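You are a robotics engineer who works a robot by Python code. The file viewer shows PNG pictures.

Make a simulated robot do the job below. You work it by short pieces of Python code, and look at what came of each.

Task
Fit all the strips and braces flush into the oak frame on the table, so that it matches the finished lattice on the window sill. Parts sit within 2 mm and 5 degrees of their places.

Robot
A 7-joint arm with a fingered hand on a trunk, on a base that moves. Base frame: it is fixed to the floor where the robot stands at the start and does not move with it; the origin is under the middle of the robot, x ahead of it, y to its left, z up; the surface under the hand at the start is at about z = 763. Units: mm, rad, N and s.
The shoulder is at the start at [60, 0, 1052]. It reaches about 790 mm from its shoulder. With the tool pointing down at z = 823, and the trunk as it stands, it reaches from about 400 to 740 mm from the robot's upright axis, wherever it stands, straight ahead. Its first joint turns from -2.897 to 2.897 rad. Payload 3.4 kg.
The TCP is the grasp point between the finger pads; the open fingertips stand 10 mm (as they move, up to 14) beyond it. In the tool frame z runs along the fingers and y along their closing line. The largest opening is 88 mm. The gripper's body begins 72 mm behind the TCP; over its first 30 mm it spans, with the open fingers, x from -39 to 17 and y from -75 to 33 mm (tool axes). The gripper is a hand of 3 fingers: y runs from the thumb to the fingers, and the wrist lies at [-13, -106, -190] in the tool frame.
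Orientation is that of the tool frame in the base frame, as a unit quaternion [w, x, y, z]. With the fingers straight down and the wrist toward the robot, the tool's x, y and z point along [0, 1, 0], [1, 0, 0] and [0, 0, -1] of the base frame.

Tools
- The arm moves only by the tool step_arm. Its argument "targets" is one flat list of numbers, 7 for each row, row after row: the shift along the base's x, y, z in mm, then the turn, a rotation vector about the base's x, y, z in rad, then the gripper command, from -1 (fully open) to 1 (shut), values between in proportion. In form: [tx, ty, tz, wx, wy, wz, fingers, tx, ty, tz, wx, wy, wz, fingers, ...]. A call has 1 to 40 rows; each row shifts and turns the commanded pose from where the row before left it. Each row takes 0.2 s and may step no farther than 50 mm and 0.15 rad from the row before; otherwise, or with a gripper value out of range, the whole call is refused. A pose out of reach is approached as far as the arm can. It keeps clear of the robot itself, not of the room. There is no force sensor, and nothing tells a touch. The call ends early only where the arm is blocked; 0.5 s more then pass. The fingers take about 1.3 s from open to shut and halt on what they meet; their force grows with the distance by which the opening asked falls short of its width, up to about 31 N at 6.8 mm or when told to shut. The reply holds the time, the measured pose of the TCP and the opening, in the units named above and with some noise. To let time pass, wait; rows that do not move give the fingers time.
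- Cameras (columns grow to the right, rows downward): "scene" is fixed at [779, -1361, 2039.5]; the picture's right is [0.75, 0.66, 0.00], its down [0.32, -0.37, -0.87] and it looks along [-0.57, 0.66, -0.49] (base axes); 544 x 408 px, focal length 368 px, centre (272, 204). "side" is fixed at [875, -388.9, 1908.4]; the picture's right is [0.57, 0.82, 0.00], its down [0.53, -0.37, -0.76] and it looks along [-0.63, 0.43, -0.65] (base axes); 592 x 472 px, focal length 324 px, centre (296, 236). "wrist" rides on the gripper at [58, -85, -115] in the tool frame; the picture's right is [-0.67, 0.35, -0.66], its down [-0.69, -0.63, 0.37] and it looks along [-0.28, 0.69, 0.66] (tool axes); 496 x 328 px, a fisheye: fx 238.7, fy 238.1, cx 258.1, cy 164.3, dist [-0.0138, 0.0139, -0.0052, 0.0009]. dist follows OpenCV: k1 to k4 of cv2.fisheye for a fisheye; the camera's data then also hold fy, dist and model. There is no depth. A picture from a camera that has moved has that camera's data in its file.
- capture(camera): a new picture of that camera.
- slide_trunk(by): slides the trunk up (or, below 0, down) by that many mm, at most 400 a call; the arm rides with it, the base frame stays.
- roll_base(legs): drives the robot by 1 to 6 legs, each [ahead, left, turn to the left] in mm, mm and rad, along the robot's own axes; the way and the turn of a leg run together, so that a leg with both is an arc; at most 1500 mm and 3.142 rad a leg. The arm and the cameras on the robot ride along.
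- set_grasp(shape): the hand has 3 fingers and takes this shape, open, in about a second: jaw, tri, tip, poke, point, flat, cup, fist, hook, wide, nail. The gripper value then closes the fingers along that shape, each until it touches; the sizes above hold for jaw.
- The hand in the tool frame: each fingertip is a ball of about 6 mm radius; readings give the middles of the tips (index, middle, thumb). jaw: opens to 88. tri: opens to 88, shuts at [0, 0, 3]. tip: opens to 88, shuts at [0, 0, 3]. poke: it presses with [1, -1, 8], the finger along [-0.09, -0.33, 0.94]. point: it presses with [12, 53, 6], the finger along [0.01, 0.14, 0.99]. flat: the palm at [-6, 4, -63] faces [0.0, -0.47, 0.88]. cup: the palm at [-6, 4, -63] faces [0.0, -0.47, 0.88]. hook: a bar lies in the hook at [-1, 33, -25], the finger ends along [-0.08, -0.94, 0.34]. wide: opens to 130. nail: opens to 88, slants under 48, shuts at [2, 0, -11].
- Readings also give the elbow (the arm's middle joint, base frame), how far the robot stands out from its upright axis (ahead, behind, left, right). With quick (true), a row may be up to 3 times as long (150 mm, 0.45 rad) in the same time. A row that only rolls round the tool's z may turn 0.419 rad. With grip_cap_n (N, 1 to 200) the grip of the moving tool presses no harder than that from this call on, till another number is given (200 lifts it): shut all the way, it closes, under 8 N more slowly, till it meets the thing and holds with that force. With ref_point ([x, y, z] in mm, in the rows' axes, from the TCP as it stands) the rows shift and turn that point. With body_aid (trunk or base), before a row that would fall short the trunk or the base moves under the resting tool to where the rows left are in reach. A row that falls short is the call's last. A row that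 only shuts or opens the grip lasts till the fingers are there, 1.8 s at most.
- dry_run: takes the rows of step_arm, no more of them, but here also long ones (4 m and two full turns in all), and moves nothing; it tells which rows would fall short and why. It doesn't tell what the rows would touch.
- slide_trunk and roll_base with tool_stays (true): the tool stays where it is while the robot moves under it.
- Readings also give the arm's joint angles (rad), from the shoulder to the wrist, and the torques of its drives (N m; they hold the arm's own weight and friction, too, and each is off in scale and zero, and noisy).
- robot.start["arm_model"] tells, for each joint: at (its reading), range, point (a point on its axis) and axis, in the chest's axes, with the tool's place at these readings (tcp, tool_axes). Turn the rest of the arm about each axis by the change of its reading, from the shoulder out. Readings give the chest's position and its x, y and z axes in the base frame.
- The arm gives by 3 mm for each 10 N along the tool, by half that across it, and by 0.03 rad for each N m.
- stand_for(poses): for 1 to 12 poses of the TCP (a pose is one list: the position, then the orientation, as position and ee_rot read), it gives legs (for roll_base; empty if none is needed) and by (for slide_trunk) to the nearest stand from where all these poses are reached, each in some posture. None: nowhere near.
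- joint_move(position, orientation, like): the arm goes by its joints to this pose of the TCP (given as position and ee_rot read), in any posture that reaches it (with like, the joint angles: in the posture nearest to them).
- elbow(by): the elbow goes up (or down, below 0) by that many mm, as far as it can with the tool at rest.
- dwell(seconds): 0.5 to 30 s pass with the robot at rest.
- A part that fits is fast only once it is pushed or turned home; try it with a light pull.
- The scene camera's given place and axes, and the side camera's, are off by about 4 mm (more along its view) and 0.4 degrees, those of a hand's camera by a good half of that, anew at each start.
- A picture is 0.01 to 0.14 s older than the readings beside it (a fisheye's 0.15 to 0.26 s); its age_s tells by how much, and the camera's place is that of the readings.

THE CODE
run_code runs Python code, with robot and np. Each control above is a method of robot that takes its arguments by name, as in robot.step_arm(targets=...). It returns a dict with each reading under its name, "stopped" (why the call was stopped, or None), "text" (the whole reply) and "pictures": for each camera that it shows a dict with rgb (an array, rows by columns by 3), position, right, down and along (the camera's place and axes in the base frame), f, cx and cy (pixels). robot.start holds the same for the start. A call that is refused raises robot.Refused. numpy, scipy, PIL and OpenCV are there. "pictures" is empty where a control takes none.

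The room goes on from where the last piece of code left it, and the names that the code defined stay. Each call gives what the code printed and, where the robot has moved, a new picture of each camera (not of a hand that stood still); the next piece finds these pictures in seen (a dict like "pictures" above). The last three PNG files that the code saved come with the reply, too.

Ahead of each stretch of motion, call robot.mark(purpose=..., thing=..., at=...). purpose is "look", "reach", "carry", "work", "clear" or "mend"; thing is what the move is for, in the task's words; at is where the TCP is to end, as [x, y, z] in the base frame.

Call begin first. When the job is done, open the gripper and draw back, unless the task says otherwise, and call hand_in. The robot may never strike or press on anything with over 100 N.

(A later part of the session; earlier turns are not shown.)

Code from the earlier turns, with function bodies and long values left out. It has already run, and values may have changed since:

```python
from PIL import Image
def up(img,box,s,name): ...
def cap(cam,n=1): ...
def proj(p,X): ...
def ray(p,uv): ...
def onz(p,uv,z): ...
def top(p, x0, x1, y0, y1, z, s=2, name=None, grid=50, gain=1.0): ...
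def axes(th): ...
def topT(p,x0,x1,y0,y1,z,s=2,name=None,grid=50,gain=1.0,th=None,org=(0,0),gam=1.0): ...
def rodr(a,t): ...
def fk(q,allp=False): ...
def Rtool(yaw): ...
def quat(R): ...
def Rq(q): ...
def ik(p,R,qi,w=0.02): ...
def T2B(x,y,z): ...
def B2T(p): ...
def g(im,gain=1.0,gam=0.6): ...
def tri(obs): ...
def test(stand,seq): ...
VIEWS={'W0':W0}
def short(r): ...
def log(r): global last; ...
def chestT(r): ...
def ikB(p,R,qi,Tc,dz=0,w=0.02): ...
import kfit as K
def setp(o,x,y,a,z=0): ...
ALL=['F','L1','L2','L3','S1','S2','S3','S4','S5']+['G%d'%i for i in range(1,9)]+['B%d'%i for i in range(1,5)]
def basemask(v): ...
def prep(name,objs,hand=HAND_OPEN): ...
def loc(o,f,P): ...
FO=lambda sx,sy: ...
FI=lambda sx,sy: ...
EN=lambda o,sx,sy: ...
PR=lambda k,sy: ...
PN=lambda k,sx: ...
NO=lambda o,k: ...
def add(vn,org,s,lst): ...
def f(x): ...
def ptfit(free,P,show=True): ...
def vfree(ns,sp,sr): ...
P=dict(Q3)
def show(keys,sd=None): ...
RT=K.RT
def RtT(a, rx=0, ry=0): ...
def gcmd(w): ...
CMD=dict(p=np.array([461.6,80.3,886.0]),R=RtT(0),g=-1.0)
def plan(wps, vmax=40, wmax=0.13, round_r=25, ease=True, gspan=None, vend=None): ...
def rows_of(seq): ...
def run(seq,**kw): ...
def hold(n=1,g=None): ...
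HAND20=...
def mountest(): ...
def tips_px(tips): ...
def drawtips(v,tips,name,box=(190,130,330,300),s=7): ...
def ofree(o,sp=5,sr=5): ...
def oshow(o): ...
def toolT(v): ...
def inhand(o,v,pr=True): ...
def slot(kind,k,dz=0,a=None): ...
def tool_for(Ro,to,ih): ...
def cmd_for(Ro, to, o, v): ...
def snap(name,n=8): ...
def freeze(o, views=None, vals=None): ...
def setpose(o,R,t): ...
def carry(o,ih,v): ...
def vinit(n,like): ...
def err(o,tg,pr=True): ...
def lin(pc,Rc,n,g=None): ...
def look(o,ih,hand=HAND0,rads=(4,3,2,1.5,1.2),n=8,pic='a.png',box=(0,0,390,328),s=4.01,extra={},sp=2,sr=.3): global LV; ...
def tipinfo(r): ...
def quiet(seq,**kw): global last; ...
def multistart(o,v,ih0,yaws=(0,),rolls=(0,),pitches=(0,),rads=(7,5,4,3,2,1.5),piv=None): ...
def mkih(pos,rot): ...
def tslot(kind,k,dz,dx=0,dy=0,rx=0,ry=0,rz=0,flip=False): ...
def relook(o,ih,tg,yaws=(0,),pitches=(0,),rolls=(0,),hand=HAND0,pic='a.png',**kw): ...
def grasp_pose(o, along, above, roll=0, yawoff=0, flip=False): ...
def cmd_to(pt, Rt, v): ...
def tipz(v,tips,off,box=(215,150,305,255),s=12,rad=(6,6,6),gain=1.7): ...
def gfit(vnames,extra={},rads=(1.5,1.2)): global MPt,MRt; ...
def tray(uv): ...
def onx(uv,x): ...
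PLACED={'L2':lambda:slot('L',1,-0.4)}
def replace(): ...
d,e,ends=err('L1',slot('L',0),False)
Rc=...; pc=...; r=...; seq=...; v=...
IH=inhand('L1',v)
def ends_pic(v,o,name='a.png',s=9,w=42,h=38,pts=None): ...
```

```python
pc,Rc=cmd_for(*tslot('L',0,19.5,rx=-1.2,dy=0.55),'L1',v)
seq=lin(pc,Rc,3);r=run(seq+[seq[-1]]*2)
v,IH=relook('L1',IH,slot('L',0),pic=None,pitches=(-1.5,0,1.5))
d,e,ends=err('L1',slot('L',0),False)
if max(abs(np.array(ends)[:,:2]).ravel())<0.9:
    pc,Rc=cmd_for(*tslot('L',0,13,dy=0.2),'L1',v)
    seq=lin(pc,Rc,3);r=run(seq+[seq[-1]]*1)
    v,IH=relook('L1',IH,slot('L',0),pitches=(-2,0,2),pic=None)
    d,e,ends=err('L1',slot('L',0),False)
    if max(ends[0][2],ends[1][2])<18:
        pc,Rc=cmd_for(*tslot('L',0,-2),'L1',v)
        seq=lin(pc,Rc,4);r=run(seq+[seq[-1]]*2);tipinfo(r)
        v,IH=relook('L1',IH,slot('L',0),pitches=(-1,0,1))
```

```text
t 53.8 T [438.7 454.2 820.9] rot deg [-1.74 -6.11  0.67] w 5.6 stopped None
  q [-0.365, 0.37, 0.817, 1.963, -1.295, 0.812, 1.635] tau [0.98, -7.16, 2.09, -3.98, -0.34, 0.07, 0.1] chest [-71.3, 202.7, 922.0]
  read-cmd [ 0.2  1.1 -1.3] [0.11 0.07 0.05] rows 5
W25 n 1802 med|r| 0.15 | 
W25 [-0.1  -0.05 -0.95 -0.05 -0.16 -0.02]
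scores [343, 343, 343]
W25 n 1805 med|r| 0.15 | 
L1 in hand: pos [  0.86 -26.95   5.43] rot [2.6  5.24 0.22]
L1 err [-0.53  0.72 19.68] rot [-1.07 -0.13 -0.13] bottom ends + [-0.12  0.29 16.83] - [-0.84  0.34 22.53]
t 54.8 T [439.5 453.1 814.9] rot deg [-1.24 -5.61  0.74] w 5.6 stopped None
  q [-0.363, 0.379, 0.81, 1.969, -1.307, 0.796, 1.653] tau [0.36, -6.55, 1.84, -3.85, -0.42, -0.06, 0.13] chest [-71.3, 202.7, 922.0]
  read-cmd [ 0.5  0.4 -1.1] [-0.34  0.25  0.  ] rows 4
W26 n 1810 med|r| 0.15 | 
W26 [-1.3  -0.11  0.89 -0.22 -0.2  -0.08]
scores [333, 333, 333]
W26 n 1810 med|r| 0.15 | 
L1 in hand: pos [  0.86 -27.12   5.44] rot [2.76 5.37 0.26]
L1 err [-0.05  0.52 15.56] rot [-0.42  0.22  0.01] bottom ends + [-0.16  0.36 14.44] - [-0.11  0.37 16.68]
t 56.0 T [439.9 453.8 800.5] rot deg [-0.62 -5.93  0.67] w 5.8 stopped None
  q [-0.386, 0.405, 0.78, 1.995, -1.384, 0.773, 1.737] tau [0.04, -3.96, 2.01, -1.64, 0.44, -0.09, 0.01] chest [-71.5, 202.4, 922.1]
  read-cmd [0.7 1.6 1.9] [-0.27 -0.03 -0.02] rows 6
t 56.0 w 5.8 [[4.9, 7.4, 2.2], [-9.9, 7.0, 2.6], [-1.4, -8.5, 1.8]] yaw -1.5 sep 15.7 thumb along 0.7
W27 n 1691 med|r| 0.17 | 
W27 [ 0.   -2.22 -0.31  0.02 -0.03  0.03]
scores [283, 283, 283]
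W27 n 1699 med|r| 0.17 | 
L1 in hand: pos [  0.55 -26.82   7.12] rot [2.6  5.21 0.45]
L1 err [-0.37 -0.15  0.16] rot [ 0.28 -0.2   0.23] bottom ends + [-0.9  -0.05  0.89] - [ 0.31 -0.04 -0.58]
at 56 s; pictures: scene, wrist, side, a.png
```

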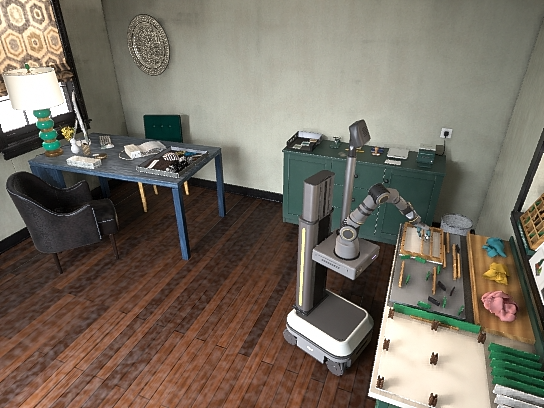

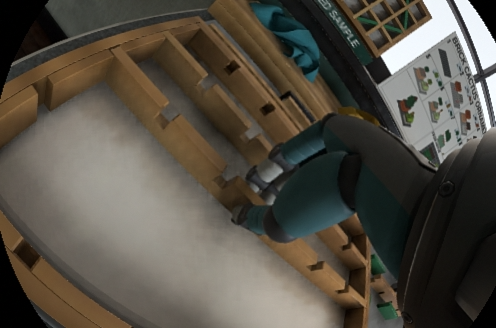

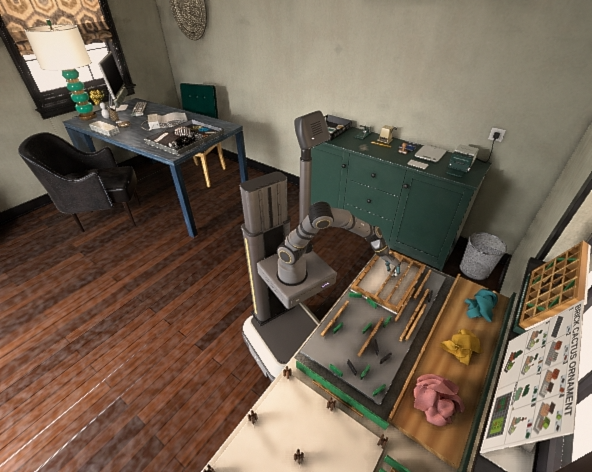

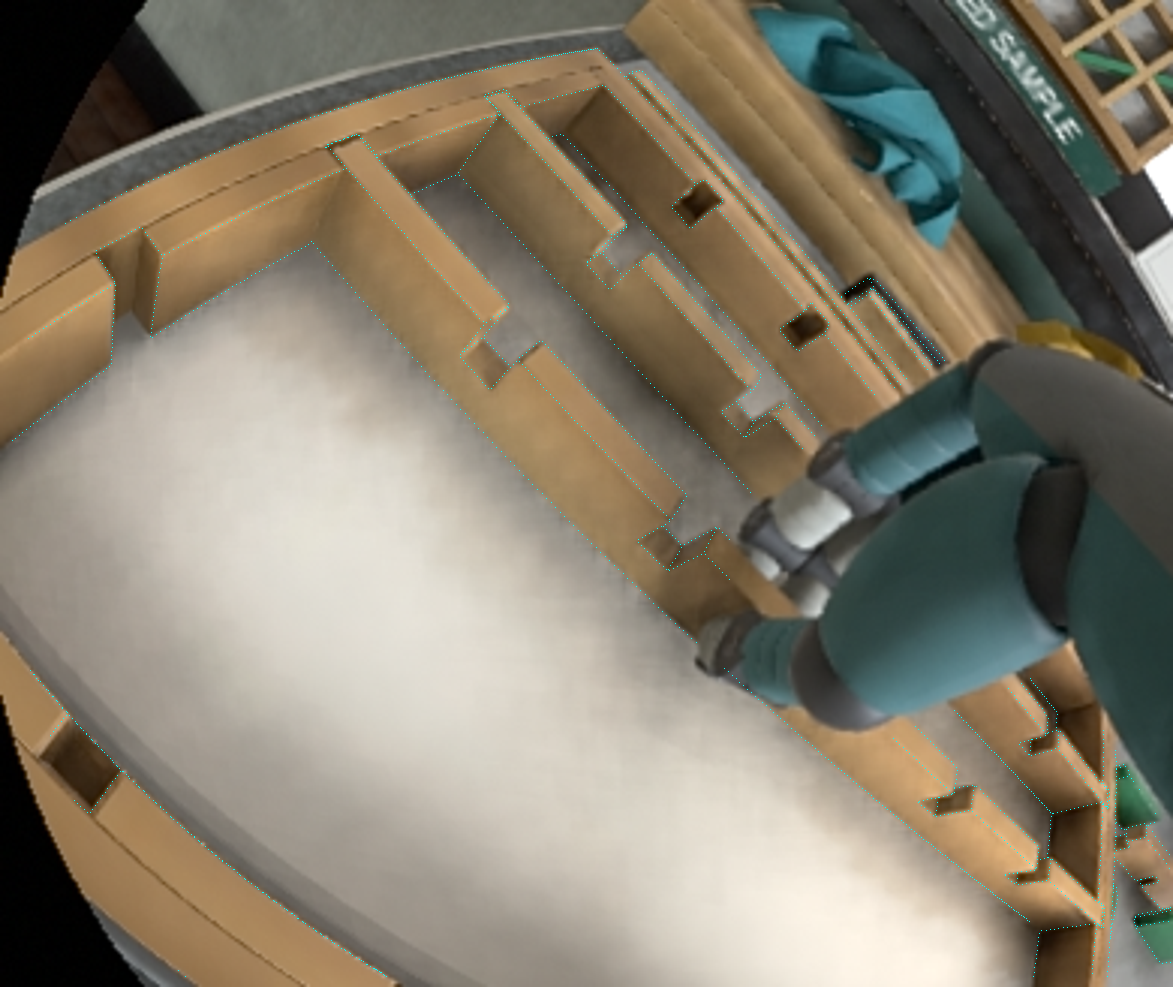

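```python
def release(o,place,w=18):
    robot.mark(purpose='clear',thing=NAME[o[0]],at=[float(x) for x in T2B(*(CMD['p']+[0,0,35]))])
    r=quiet(hold(1,gcmd(w)))
    freeze(o,[q for q in VIEWS.values() if o in q.get('objs',[])]);PLACED[o]=place;replace()
NAME={'L':'long strip','S':'short strip','G':'green brace','B':'black brace'}
def cmd_abs(pt,Rt,v):
    # like cmd_to, but from the mean of the last views' command offsets (free-air views only)
    return cmd_to(pt,Rt,v)
v_free=VIEWS['W26']
release('L1',lambda:slot('L',0,-0.4),15)
pt,Rt=grasp_pose('L3',82.5,22,roll=0,yawoff=0)
pc,Rc=cmd_to(pt,Rt,v_free);print(pt,pc)
p0=CMD['p'].copy()
seq=plan([(p0+[0,0,25],None,None),(p0+[15,-5,45],None,None),(pc+[-20,5,22],Rc,None),(pc,Rc,None)],vmax=42,round_r=15)
robot.mark(purpose='reach',thing='third long strip',at=[float(x) for x in T2B(*(pc-[0,0,26]))])
r=run(seq+[seq[-1]]*2);tipinfo(r)
v=look(None,None,hand=HAND20,s=4.01,extra={o+'.'+k:2 for o in ('L3','S3','S4','S5','B1') for k in 'xya'})
Rt_,pt_=toolT(v);print('tool',pt_,'want',pt)
for o in ('L3','S3','S4','S5','B1'): oshow(o)
```

```text
t 57.6 w 15.8 [[4.9, 13.1, 3.1], [-9.0, 12.9, 3.2], [0.3, -13.0, 2.0]] yaw -0.8 sep 26.0 thumb along 2.0
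[610.471 392.858 821.888] [610.601 392.09  821.255]
t 59.8 T [611.4 392.9 818.8] rot deg [0.36 0.3  0.55] w 16.7 stopped None
  q [-0.241, 0.806, 0.735, 1.293, -1.077, 0.777, 0.963] tau [0.54, -10.79, 3.48, -3.82, -0.29, -0.28, 0.05] chest [-71.0, 202.7, 922.0]
  read-cmd [ 0.8  0.8 -2.5] [-0.13  0.2  -0.24] rows 10
t 59.8 w 16.7 [[4.9, 13.1, 3.1], [-9.2, 13.5, 3.1], [1.1, -14.0, 2.3]] yaw 1.6 sep 27.2 thumb along 4.0
W28 n 1474 med|r| 0.09 | 
W28 [-1.28  0.47  2.48 -0.03  0.21  0.01]
tool [609.871 393.21  821.021] want [610.471 392.858 821.888]
L3 {'x': 611.44, 'y': 310.74, 'z': 0, 'a': 0.85, 'rx': 0.0, 'ry': 0.0}
S3 {'x': 559.32, 'y': 326.15, 'z': 0, 'a': 1.78, 'rx': 0.0, 'ry': 0.0}
S4 {'x': 577.68, 'y': 480.16, 'z': 0, 'a': 0.9, 'rx': 0.0, 'ry': 0.0}
S5 {'x': 630.47, 'y': 270.63, 'z': 0, 'a': 0.43, 'rx': 0.0, 'ry': 0.0}
B1 {'x': 622.02, 'y': 439.7, 'z': 0, 'a': 10.4, 'rx': 0.0, 'ry': 0.0}
at 60 s; pictures: scene, wrist, side, a.png
```

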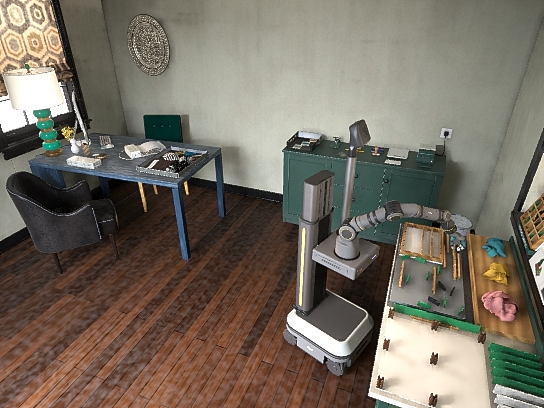

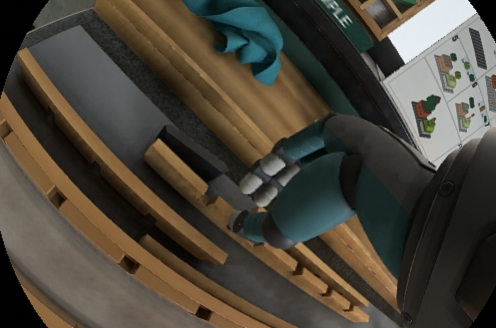

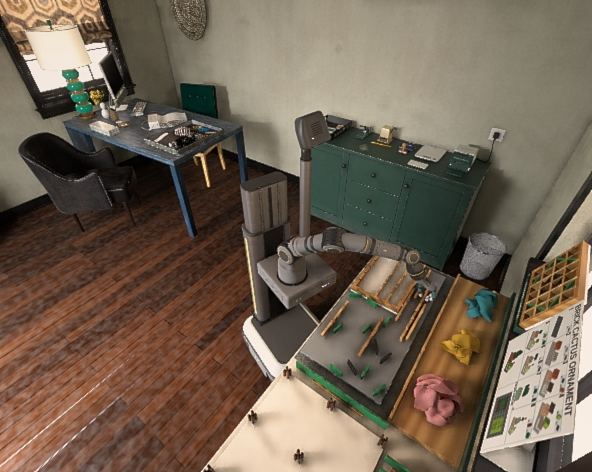

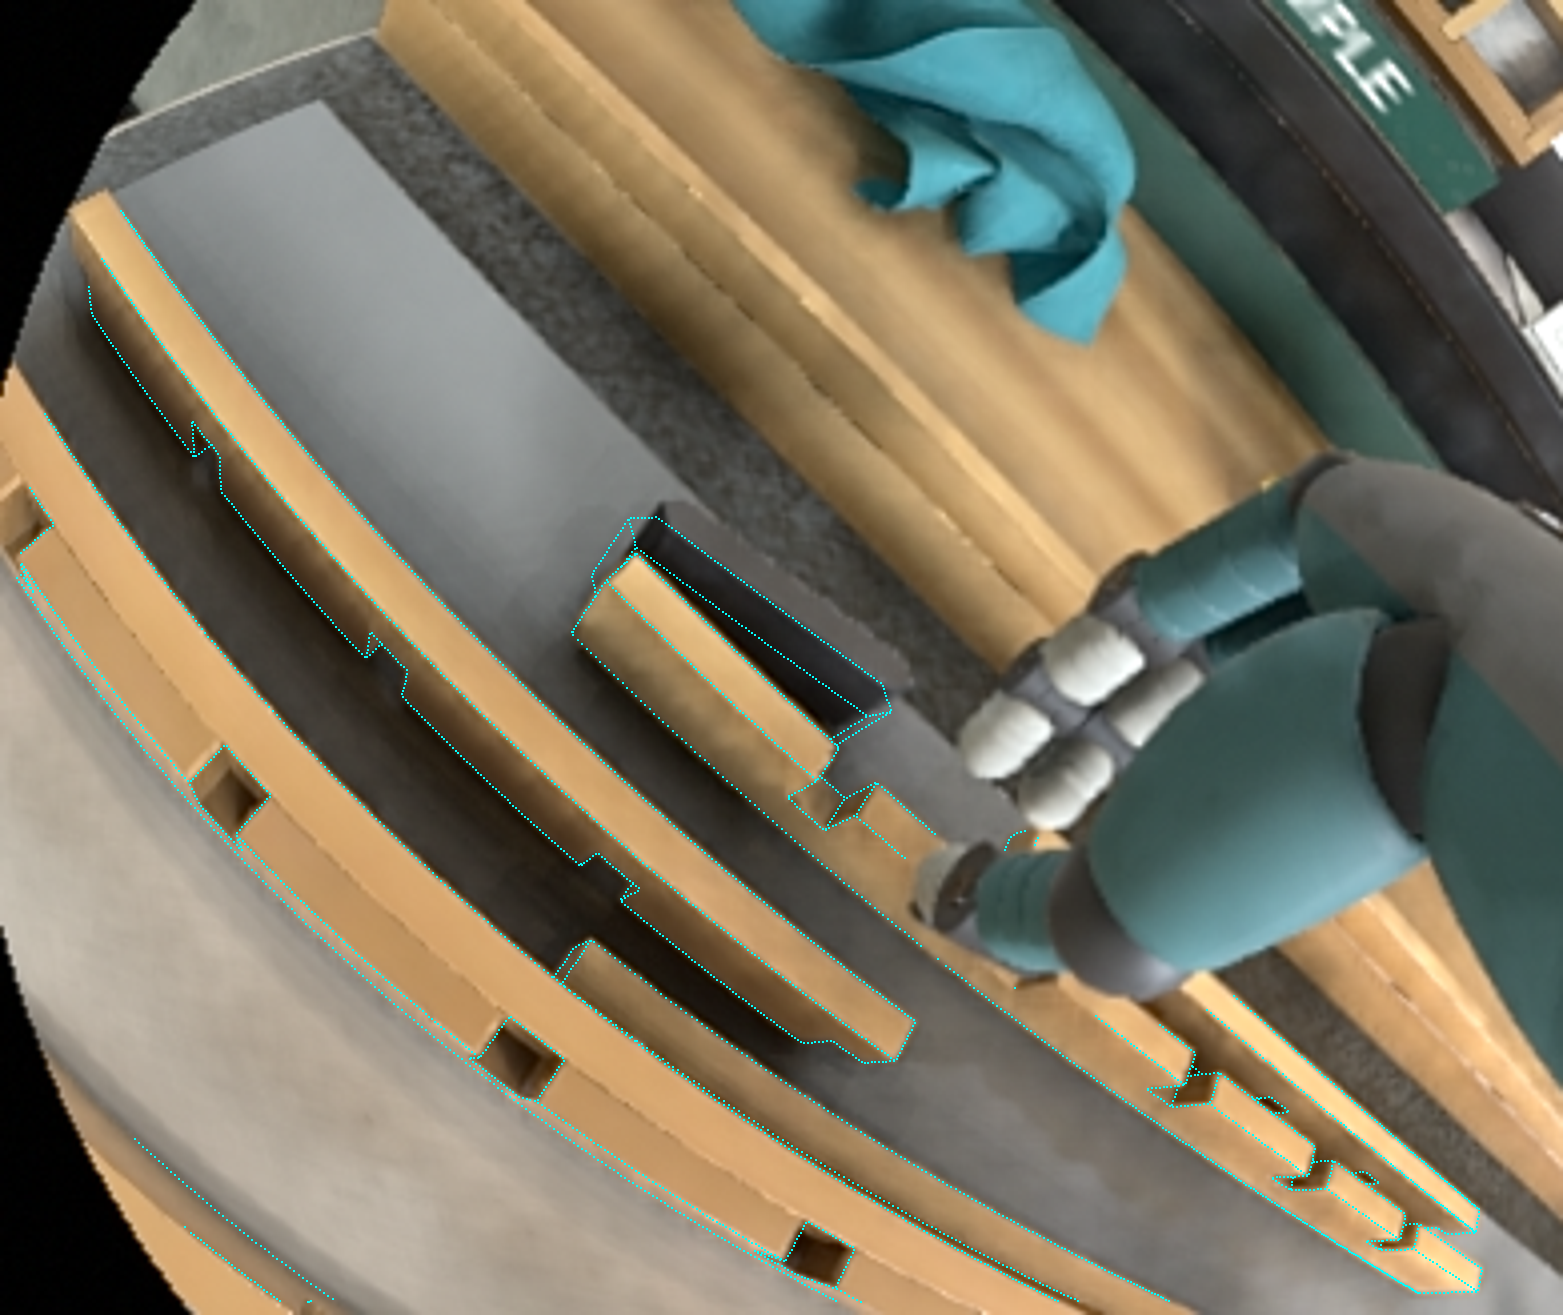

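```python
P['B1.x']=629.5;P['B1.y']=438.5
K.fit([v],P,{'B1.x':3,'B1.y':3,'B1.a':3},rads=(3,2,1.5),only=['B1']);oshow('B1')
K.overlay(v,P,'b.png',(130,110,290,230),8,objs=['B1','S5','L3'])
pt,Rt=grasp_pose('L3',82.5,-4,roll=0,yawoff=0)
pc,Rc=cmd_to(pt+[0.5,0,0],Rt,v)
seq=plan([(pc,Rc,None)],vmax=10);r=run(seq+[seq[-1]])
v=look(None,None,hand=HAND20,pic=None,extra={o+'.'+k:2 for o in ('L3','S4') for k in ('x','y','a','ry')});print(toolT(v)[1],pt)
for o in ('L3','S4'): oshow(o)
r=quiet(hold(1,1.0)+hold(3,1.0),grip_cap_n=10)
IH=mkih([0,-82.5,4],[0,3,0])
v,IH=relook('L3',IH,None,yaws=(-2,0,2));oshow('L3')
```

```text
W28 n 106 med|r| 0.24 | 
B1 {'x': 630.09, 'y': 438.32, 'z': 0, 'a': 10.76, 'rx': 0.0, 'ry': 0.0}
t 61.1 T [611.5 393.5 795.6] rot deg [ 0.28 -0.2   1.12] w 16.7 stopped None
  q [-0.264, 0.827, 0.686, 1.33, -1.129, 0.714, 1.026] tau [0.89, -11.02, 3.17, -3.89, -0.19, -0.23, 0.11] chest [-70.9, 202.7, 922.0]
  read-cmd [ 0.1  1.4 -0.5] [0.17 0.16 0.14] rows 6
W29 n 1564 med|r| 0.10 | 
W29 [ 0.18 -0.24  3.12  0.13  0.11  0.06]
[611.538 393.974 796.219] [610.206 393.234 795.888]
L3 {'x': 611.45, 'y': 310.61, 'z': 0, 'a': 0.83, 'rx': 0.0, 'ry': 0.26}
S4 {'x': 577.71, 'y': 480.05, 'z': 0, 'a': 0.9, 'rx': 0.0, 'ry': 0.15}
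t 62.7 w 4.3 [[4.6, 6.4, 4.0], [-8.7, 7.2, 3.4], [0.9, -9.7, 1.8]] yaw 3.4 sep 16.3 thumb along 3.9
W30 n 1585 med|r| 0.10 | 
W30 [ 0.17 -0.66  1.58  0.15  0.1   0.06]
scores [315, 315, 315]
W30 n 1585 med|r| 0.10 | 
L3 in hand: pos [ -0.05 -82.85   5.95] rot [-0.22  3.95  0.15]
L3 {'x': 613.09, 'y': 310.65, 'z': 0.17, 'a': 1.29, 'rx': 0.07, 'ry': 3.72}
at 63 s; pictures: scene, wrist, side, b.png, a.png
```

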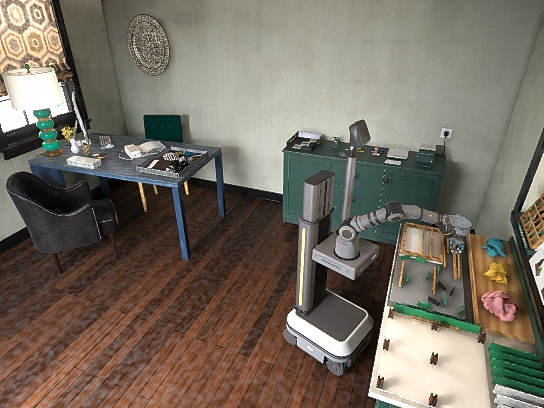

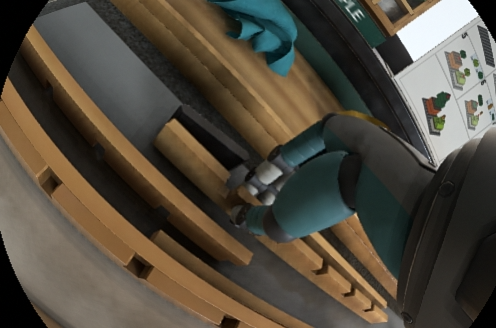

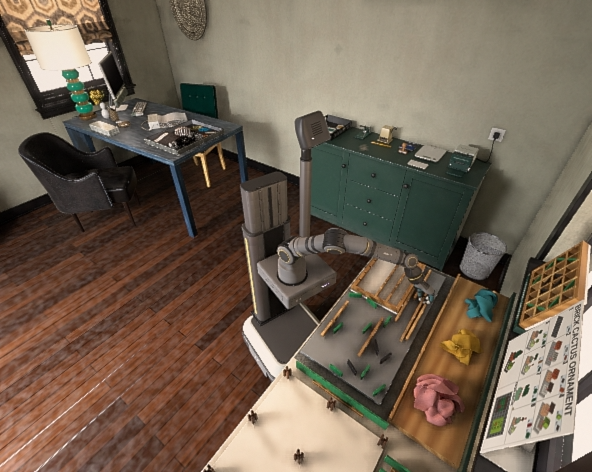

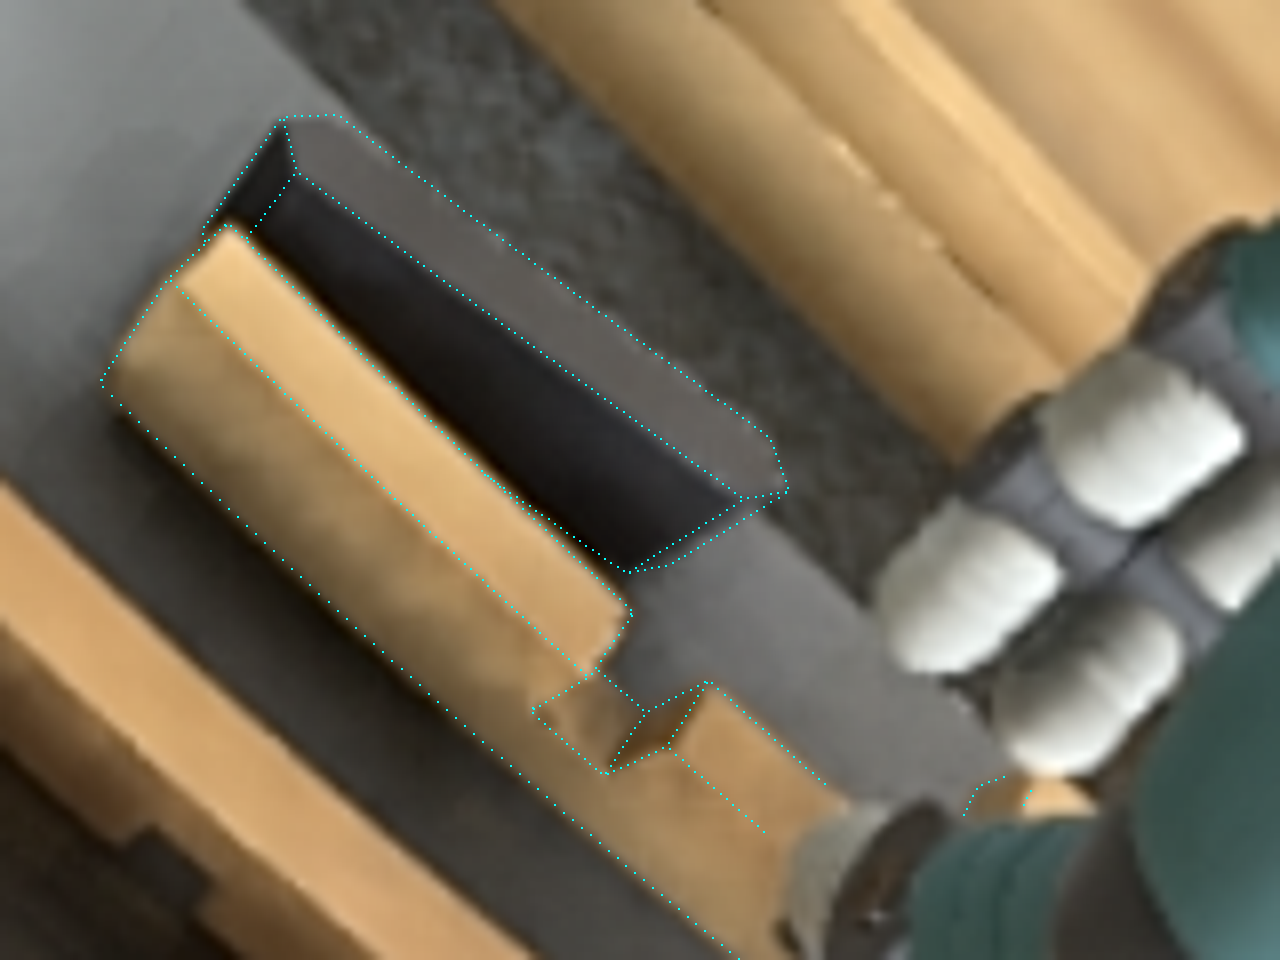

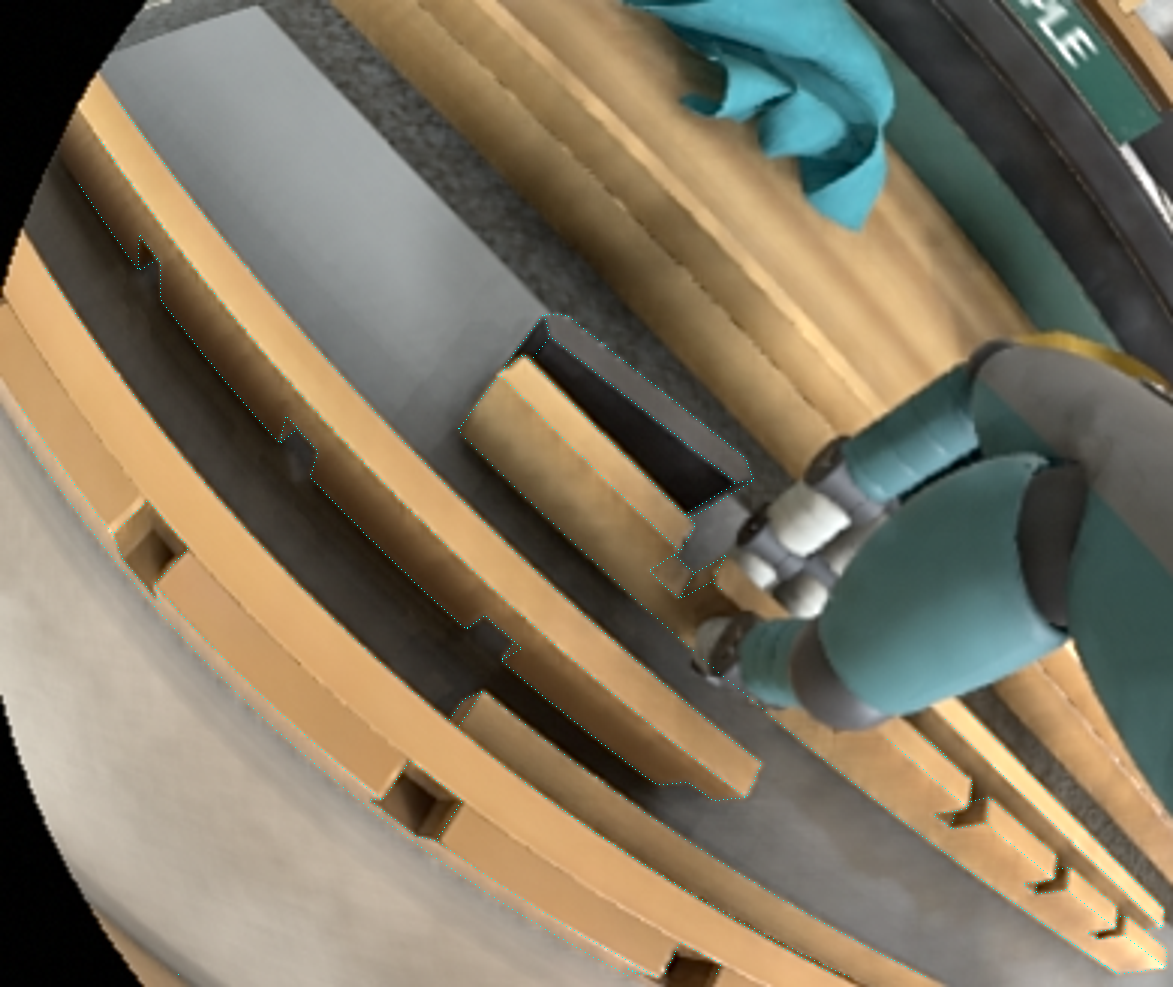

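```python
robot.mark(purpose='work',thing='third long strip (draw it clear of its neighbour)',at=[float(x) for x in T2B(*(CMD['p']+[-13,-30,0]))])
p0=CMD['p'].copy();R0=CMD['R'];R1=K.rv(np.radians([2.4,-1,0]))@R0;R2=K.rv(np.radians([2.4,-2.5,-1]))@R0;R3=K.rv(np.radians([0,-2.5,-1]))@R0
seq=plan([(p0+[-1,0,11],R1,None),(p0+[-13,-30,11],R2,None),(p0+[-13,-31,0],R3,None)],vmax=10,round_r=5)
r=run(seq+[seq[-1]]*2);tipinfo(r)
v,IH=relook('L3',IH,None,yaws=(-2,0,2,4));oshow('L3')
```

```text
t 64.8 T [597.5 360.5 793.4] rot deg [ 0.75 -2.67 -0.09] w 2.3 stopped None
  q [-0.176, 0.716, 0.67, 1.518, -1.201, 0.614, 1.14] tau [0.35, -9.28, 2.69, -4.39, -0.12, 0.02, 0.11] chest [-71.1, 202.6, 921.4]
  read-cmd [-0.9 -0.6 -2.7] [-0.12  0.17 -0.08] rows 10
t 64.8 w 2.3 [[6.0, 5.8, 3.4], [-8.7, 7.2, 3.4], [-1.0, -10.1, 2.0]] yaw 5.4 sep 16.5 thumb along 1.9
W31 n 1400 med|r| 0.13 | 
W31 [ 0.33 -0.77 -0.17  0.34 -0.08  0.27]
scores [276, 276, 49, 46]
W31 n 1659 med|r| 0.12 | 
L3 in hand: pos [  9.07 -82.18   5.36] rot [-0.26  4.74  6.73]
L3 {'x': 607.79, 'y': 279.0, 'z': -0.05, 'a': 6.79, 'rx': -0.1, 'ry': 1.93}
at 65 s; pictures: scene, wrist, side, a.png
```

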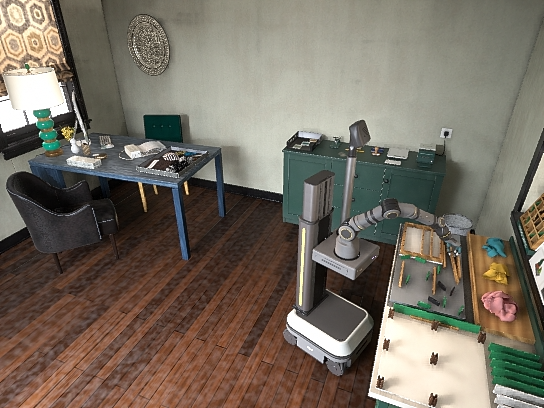

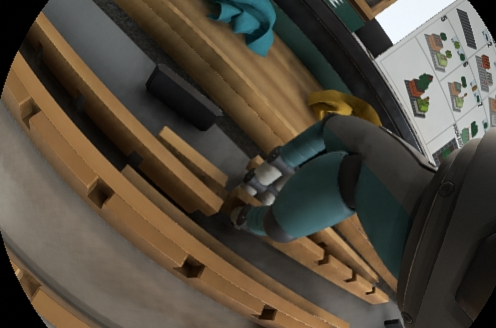

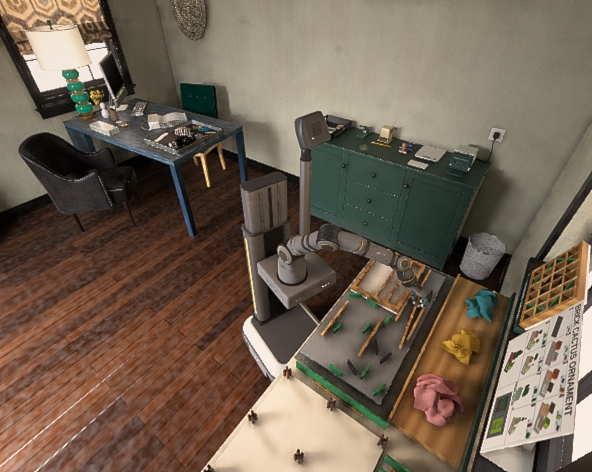

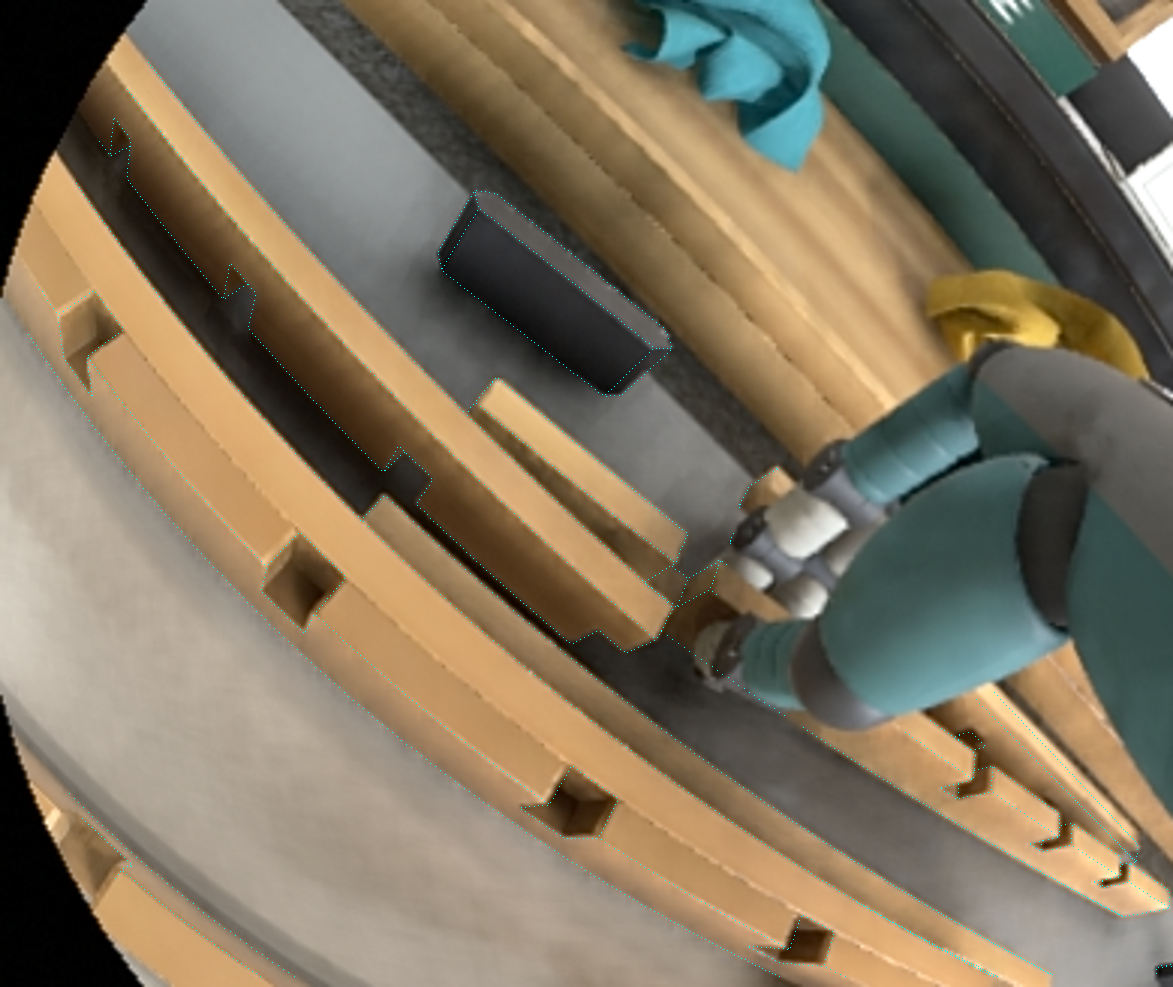

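```python
p0=CMD['p'].copy();R0=CMD['R']
seq=lin(p0+[0,0,2.5],K.rv(np.radians([0,0,-11]))@R0,5)
r=run(seq+[seq[-1]]*2);tipinfo(r)
v,IH=relook('L3',IH,None,yaws=(0,3,6,9),extra={'S5.x':1,'S5.a':1,'S5.y':1});oshow('L3');oshow('S5')
```

```text
t 66.3 T [599.  360.8 796.1] rot deg [  0.71  -2.93 -10.94] w 2.3 stopped None
  q [-0.278, 0.716, 0.602, 1.475, -1.216, 0.74, 1.34] tau [0.43, -10.83, 2.91, -4.36, -0.31, -0.06, 0.11] chest [-71.0, 202.7, 921.4]
  read-cmd [ 0.6 -0.4 -2.5] [ 0.04 -0.08  0.07] rows 7
t 66.3 w 2.3 [[6.0, 4.3, 5.3], [-8.7, 7.2, 3.4], [-1.0, -10.1, 2.0]] yaw 11.2 sep 15.5 thumb along 3.4
W32 n 1653 med|r| 0.12 | 
W32 [-0.59 -0.23 -0.75  0.03  0.25  0.39]
scores [307, 307, 106, 50]
W32 n 1654 med|r| 0.12 | 
L3 in hand: pos [ 10.44 -82.26   4.06] rot [0.49 3.91 7.95]
L3 {'x': 594.21, 'y': 278.66, 'z': 1.54, 'a': -2.52, 'rx': 0.54, 'ry': 1.19}
S5 {'x': 631.3, 'y': 270.58, 'z': 0, 'a': 1.94, 'rx': 0.0, 'ry': 0.0}
at 66 s; pictures: scene, wrist, side, a.png
```

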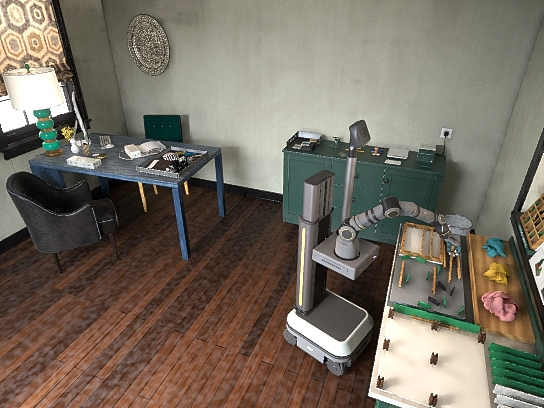

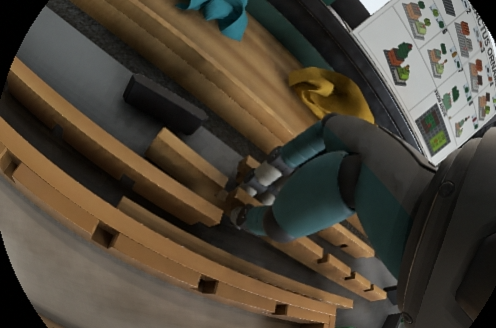

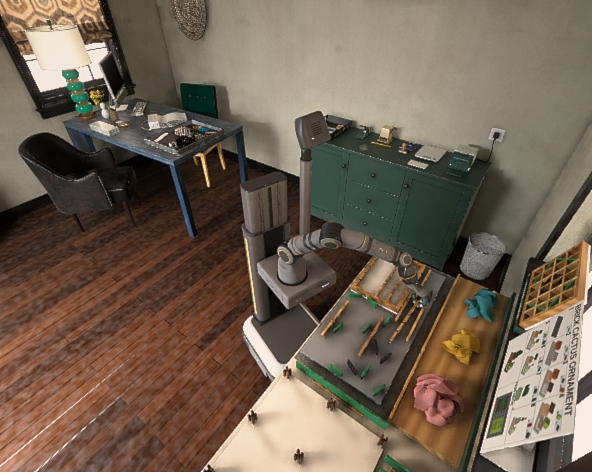

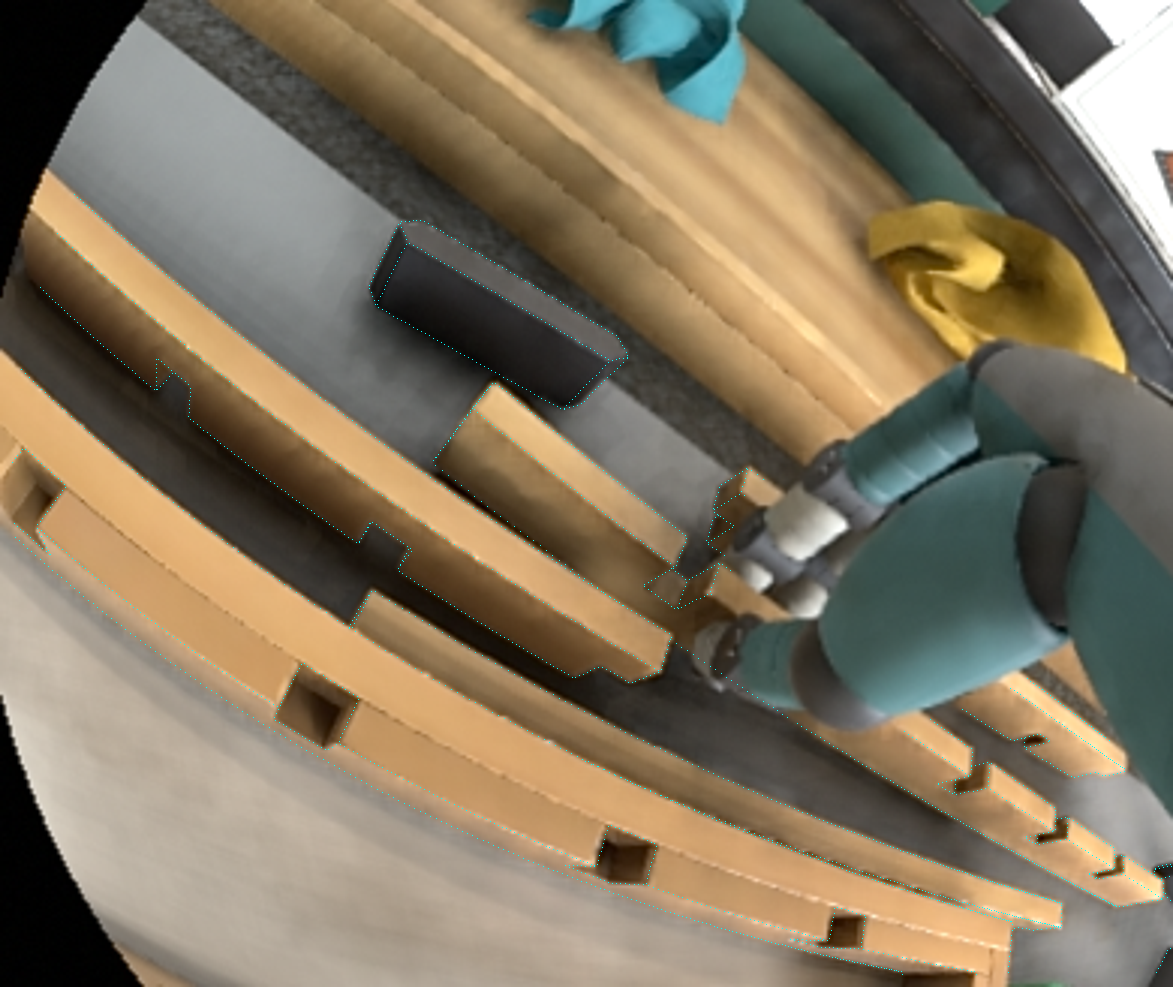

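```python
r=run(lin(CMD['p']+[0,0,-2.2],CMD['R'],1))
robot.mark(purpose='reach',thing='third long strip (grip near its middle)',at=[float(x) for x in T2B(594,265,795)])
r=quiet(hold(1,gcmd(16)))
vv=v;freeze('L3',[q for q in VIEWS.values() if 'L3' in q.get('objs',[])]);P.update({'L3.z':0,'L3.rx':0,'L3.ry':0})
pt,Rt=grasp_pose('L3',-13.5,16,roll=-1)
pc,Rc=cmd_to(pt,Rt,vv);p0=CMD['p'].copy()
seq=plan([(p0+[0,0,22],None,None),(pc+[0,0,3],Rc,None),(pc,Rc,None)],vmax=25,round_r=8)
r=run(seq+[seq[-1]]*2);tipinfo(r)
v=look(None,None,hand=HAND20,s=3.01,extra={o+'.'+k:2 for o in ('L3','S3','S5') for k in ('x','y','a','ry')})
print('tool',toolT(v)[1],'want',pt)
for o in ('L3','S3','S5'): oshow(o)
```

```text
t 67.1 T [600.2 360.7 795.5] rot deg [  0.71  -2.93 -10.94] w 2.6 stopped None
  q [-0.281, 0.723, 0.599, 1.473, -1.222, 0.738, 1.346] tau [0.75, -10.23, 2.94, -4.53, -0.25, -0.11, 0.14] chest [-71.0, 202.7, 921.4]
  read-cmd [ 1.8 -0.4 -0.9] [ 0.04 -0.08  0.07] rows 1
t 68.2 w 14.4 [[4.1, 14.5, 3.8], [-10.9, 13.9, 2.8], [-0.4, -16.7, 2.2]] yaw -2.3 sep 31.0 thumb along 1.8
t 70.3 T [592.8 264.4 818. ] rot deg [ 0.24 -1.03 -2.89] w 14.7 stopped None
  q [0.08, 0.599, 0.714, 1.618, -1.004, 0.559, 0.892] tau [1.04, -9.29, 3.27, -4.6, -0.04, -0.13, 0.06] chest [-71.0, 202.5, 921.4]
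  read-cmd [-0.1 -0.4  0.6] [0.11 0.21 0.16] rows 9
t 70.3 w 14.7 [[5.0, 14.3, 3.3], [-10.9, 13.9, 2.8], [0.7, -14.7, 3.2]] yaw -1.4 sep 28.9 thumb along 2.9
W33 n 1454 med|r| 0.19 | 
W33 [ 0.53  1.04 -0.51 -0.14 -0.   -0.16]
tool [593.868 266.453 817.61 ] want [593.62  265.173 815.888]
L3 {'x': 592.87, 'y': 278.11, 'z': 0, 'a': -3.41, 'rx': 0, 'ry': -4.95}
S3 {'x': 559.41, 'y': 326.04, 'z': 0, 'a': 1.74, 'rx': 0.0, 'ry': -0.47}
S5 {'x': 636.56, 'y': 270.74, 'z': 0, 'a': 1.93, 'rx': 0.0, 'ry': -0.63}
at 70 s; pictures: scene, wrist, side, a.png
```

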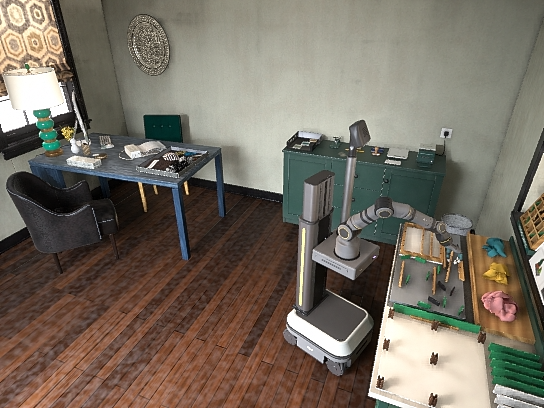

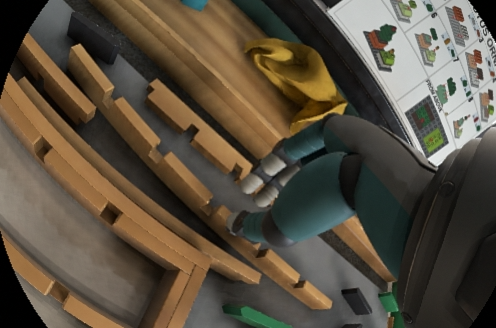

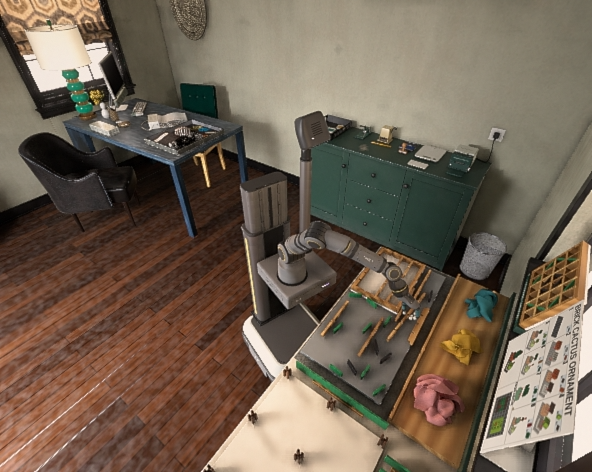

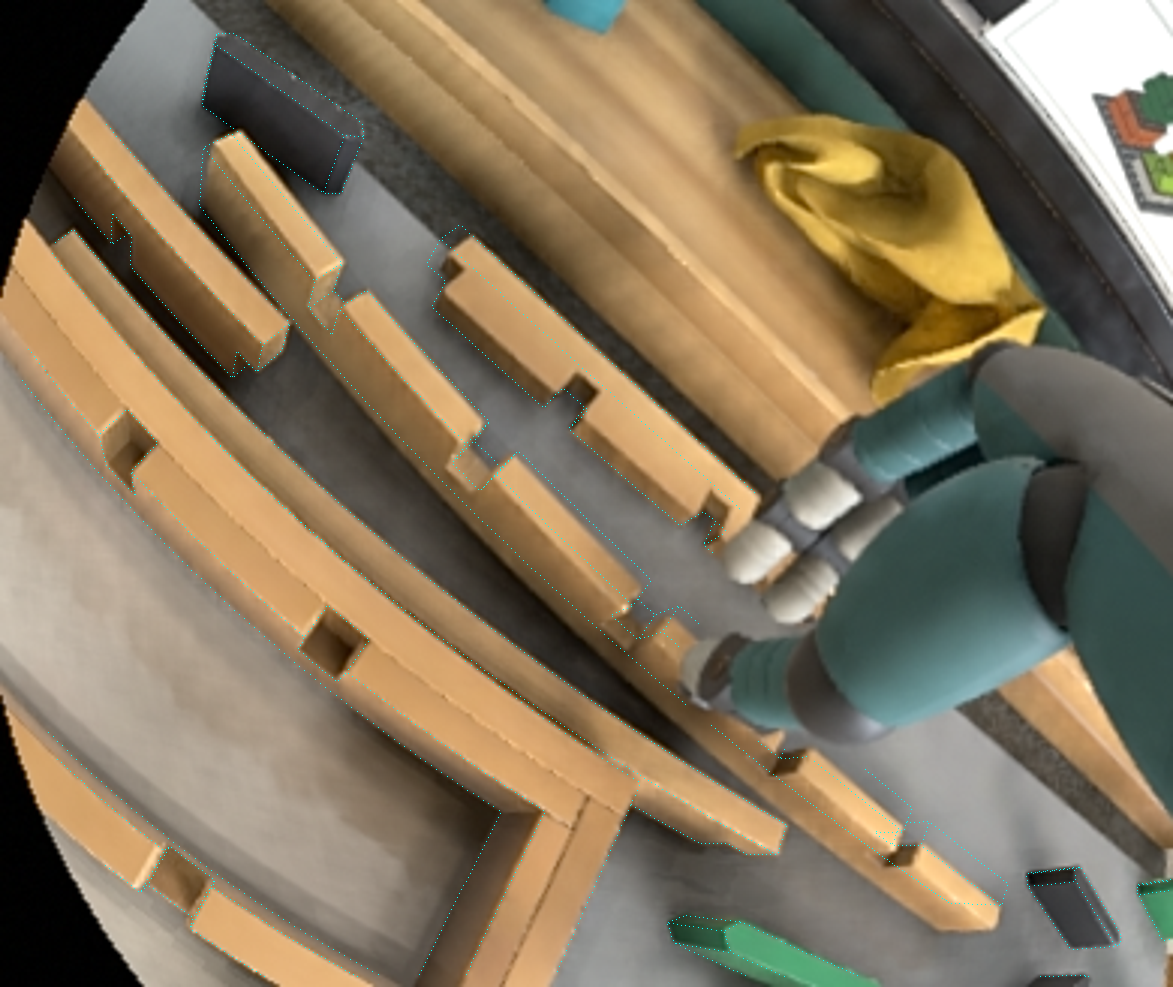

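```python
freeze('S5',[q for q in VIEWS.values() if 'S5' in q.get('objs',[]) and q is not v],dict(P,**{'S5.x':631.0,'S5.ry':0,'S5.a':0.45}))
P.update({'S3.ry':0,'L3.ry':0,'L3.a':-5.5,'L3.x':590})
K.fit([v],P,{**vfree([v['name']],2,.3),'L3.x':3,'L3.y':3,'L3.a':3},rads=(4,3,2,1.5,1.2),only=[o for o in ALL if o!='S5']);oshow('L3')
best=[]
for x in (654,657,660):
  for a in (-2,1,4):
    P.update({'S5.x':x,'S5.y':270.6,'S5.z':-P['h']+P['t']/2,'S5.a':a,'S5.rx':0,'S5.ry':90})
    K.fit([v],P,{'S5.x':4,'S5.y':3,'S5.a':3},rads=(5,4,3,2,1.5),only=['S5'],verbose=False)
    S=K.measure(v,K.samples(v,P,['S5']),1.5);best.append((sum((s['w']*np.exp(-.5*(s['off']/.35)**2)).sum() for s in S),{k:P[k] for k in ofree('S5')}))
best.sort(key=lambda x:-x[0]);P.update(best[0][1]);print([round(b[0]) for b in best]);oshow('S5')
K.overlay(v,P,'a.png',(0,0,390,328),4.01)
vb=dict(v);vb['position']=RT@K.cam(v,P)[1];Rb=RT@K.cam(v,P)[0];vb.update(right=Rb[:,0],down=Rb[:,1],along=Rb[:,2])
topT(vb,560,720,120,500,P['z0']-P['h'],4,'b.png',grid=20,gain=1.5,gam=.8);
```

```text
W33 n 1638 med|r| 0.14 | 
L3 {'x': 589.77, 'y': 278.84, 'z': 0, 'a': -5.73, 'rx': 0, 'ry': 0}
[144, 144, 144, 143, 143, 143, 62, 62, 52]
S5 {'x': 654.21, 'y': 271.13, 'z': -17.53, 'a': 1.94, 'rx': 0, 'ry': 90}
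at 70 s; pictures: a.png, b.png
```

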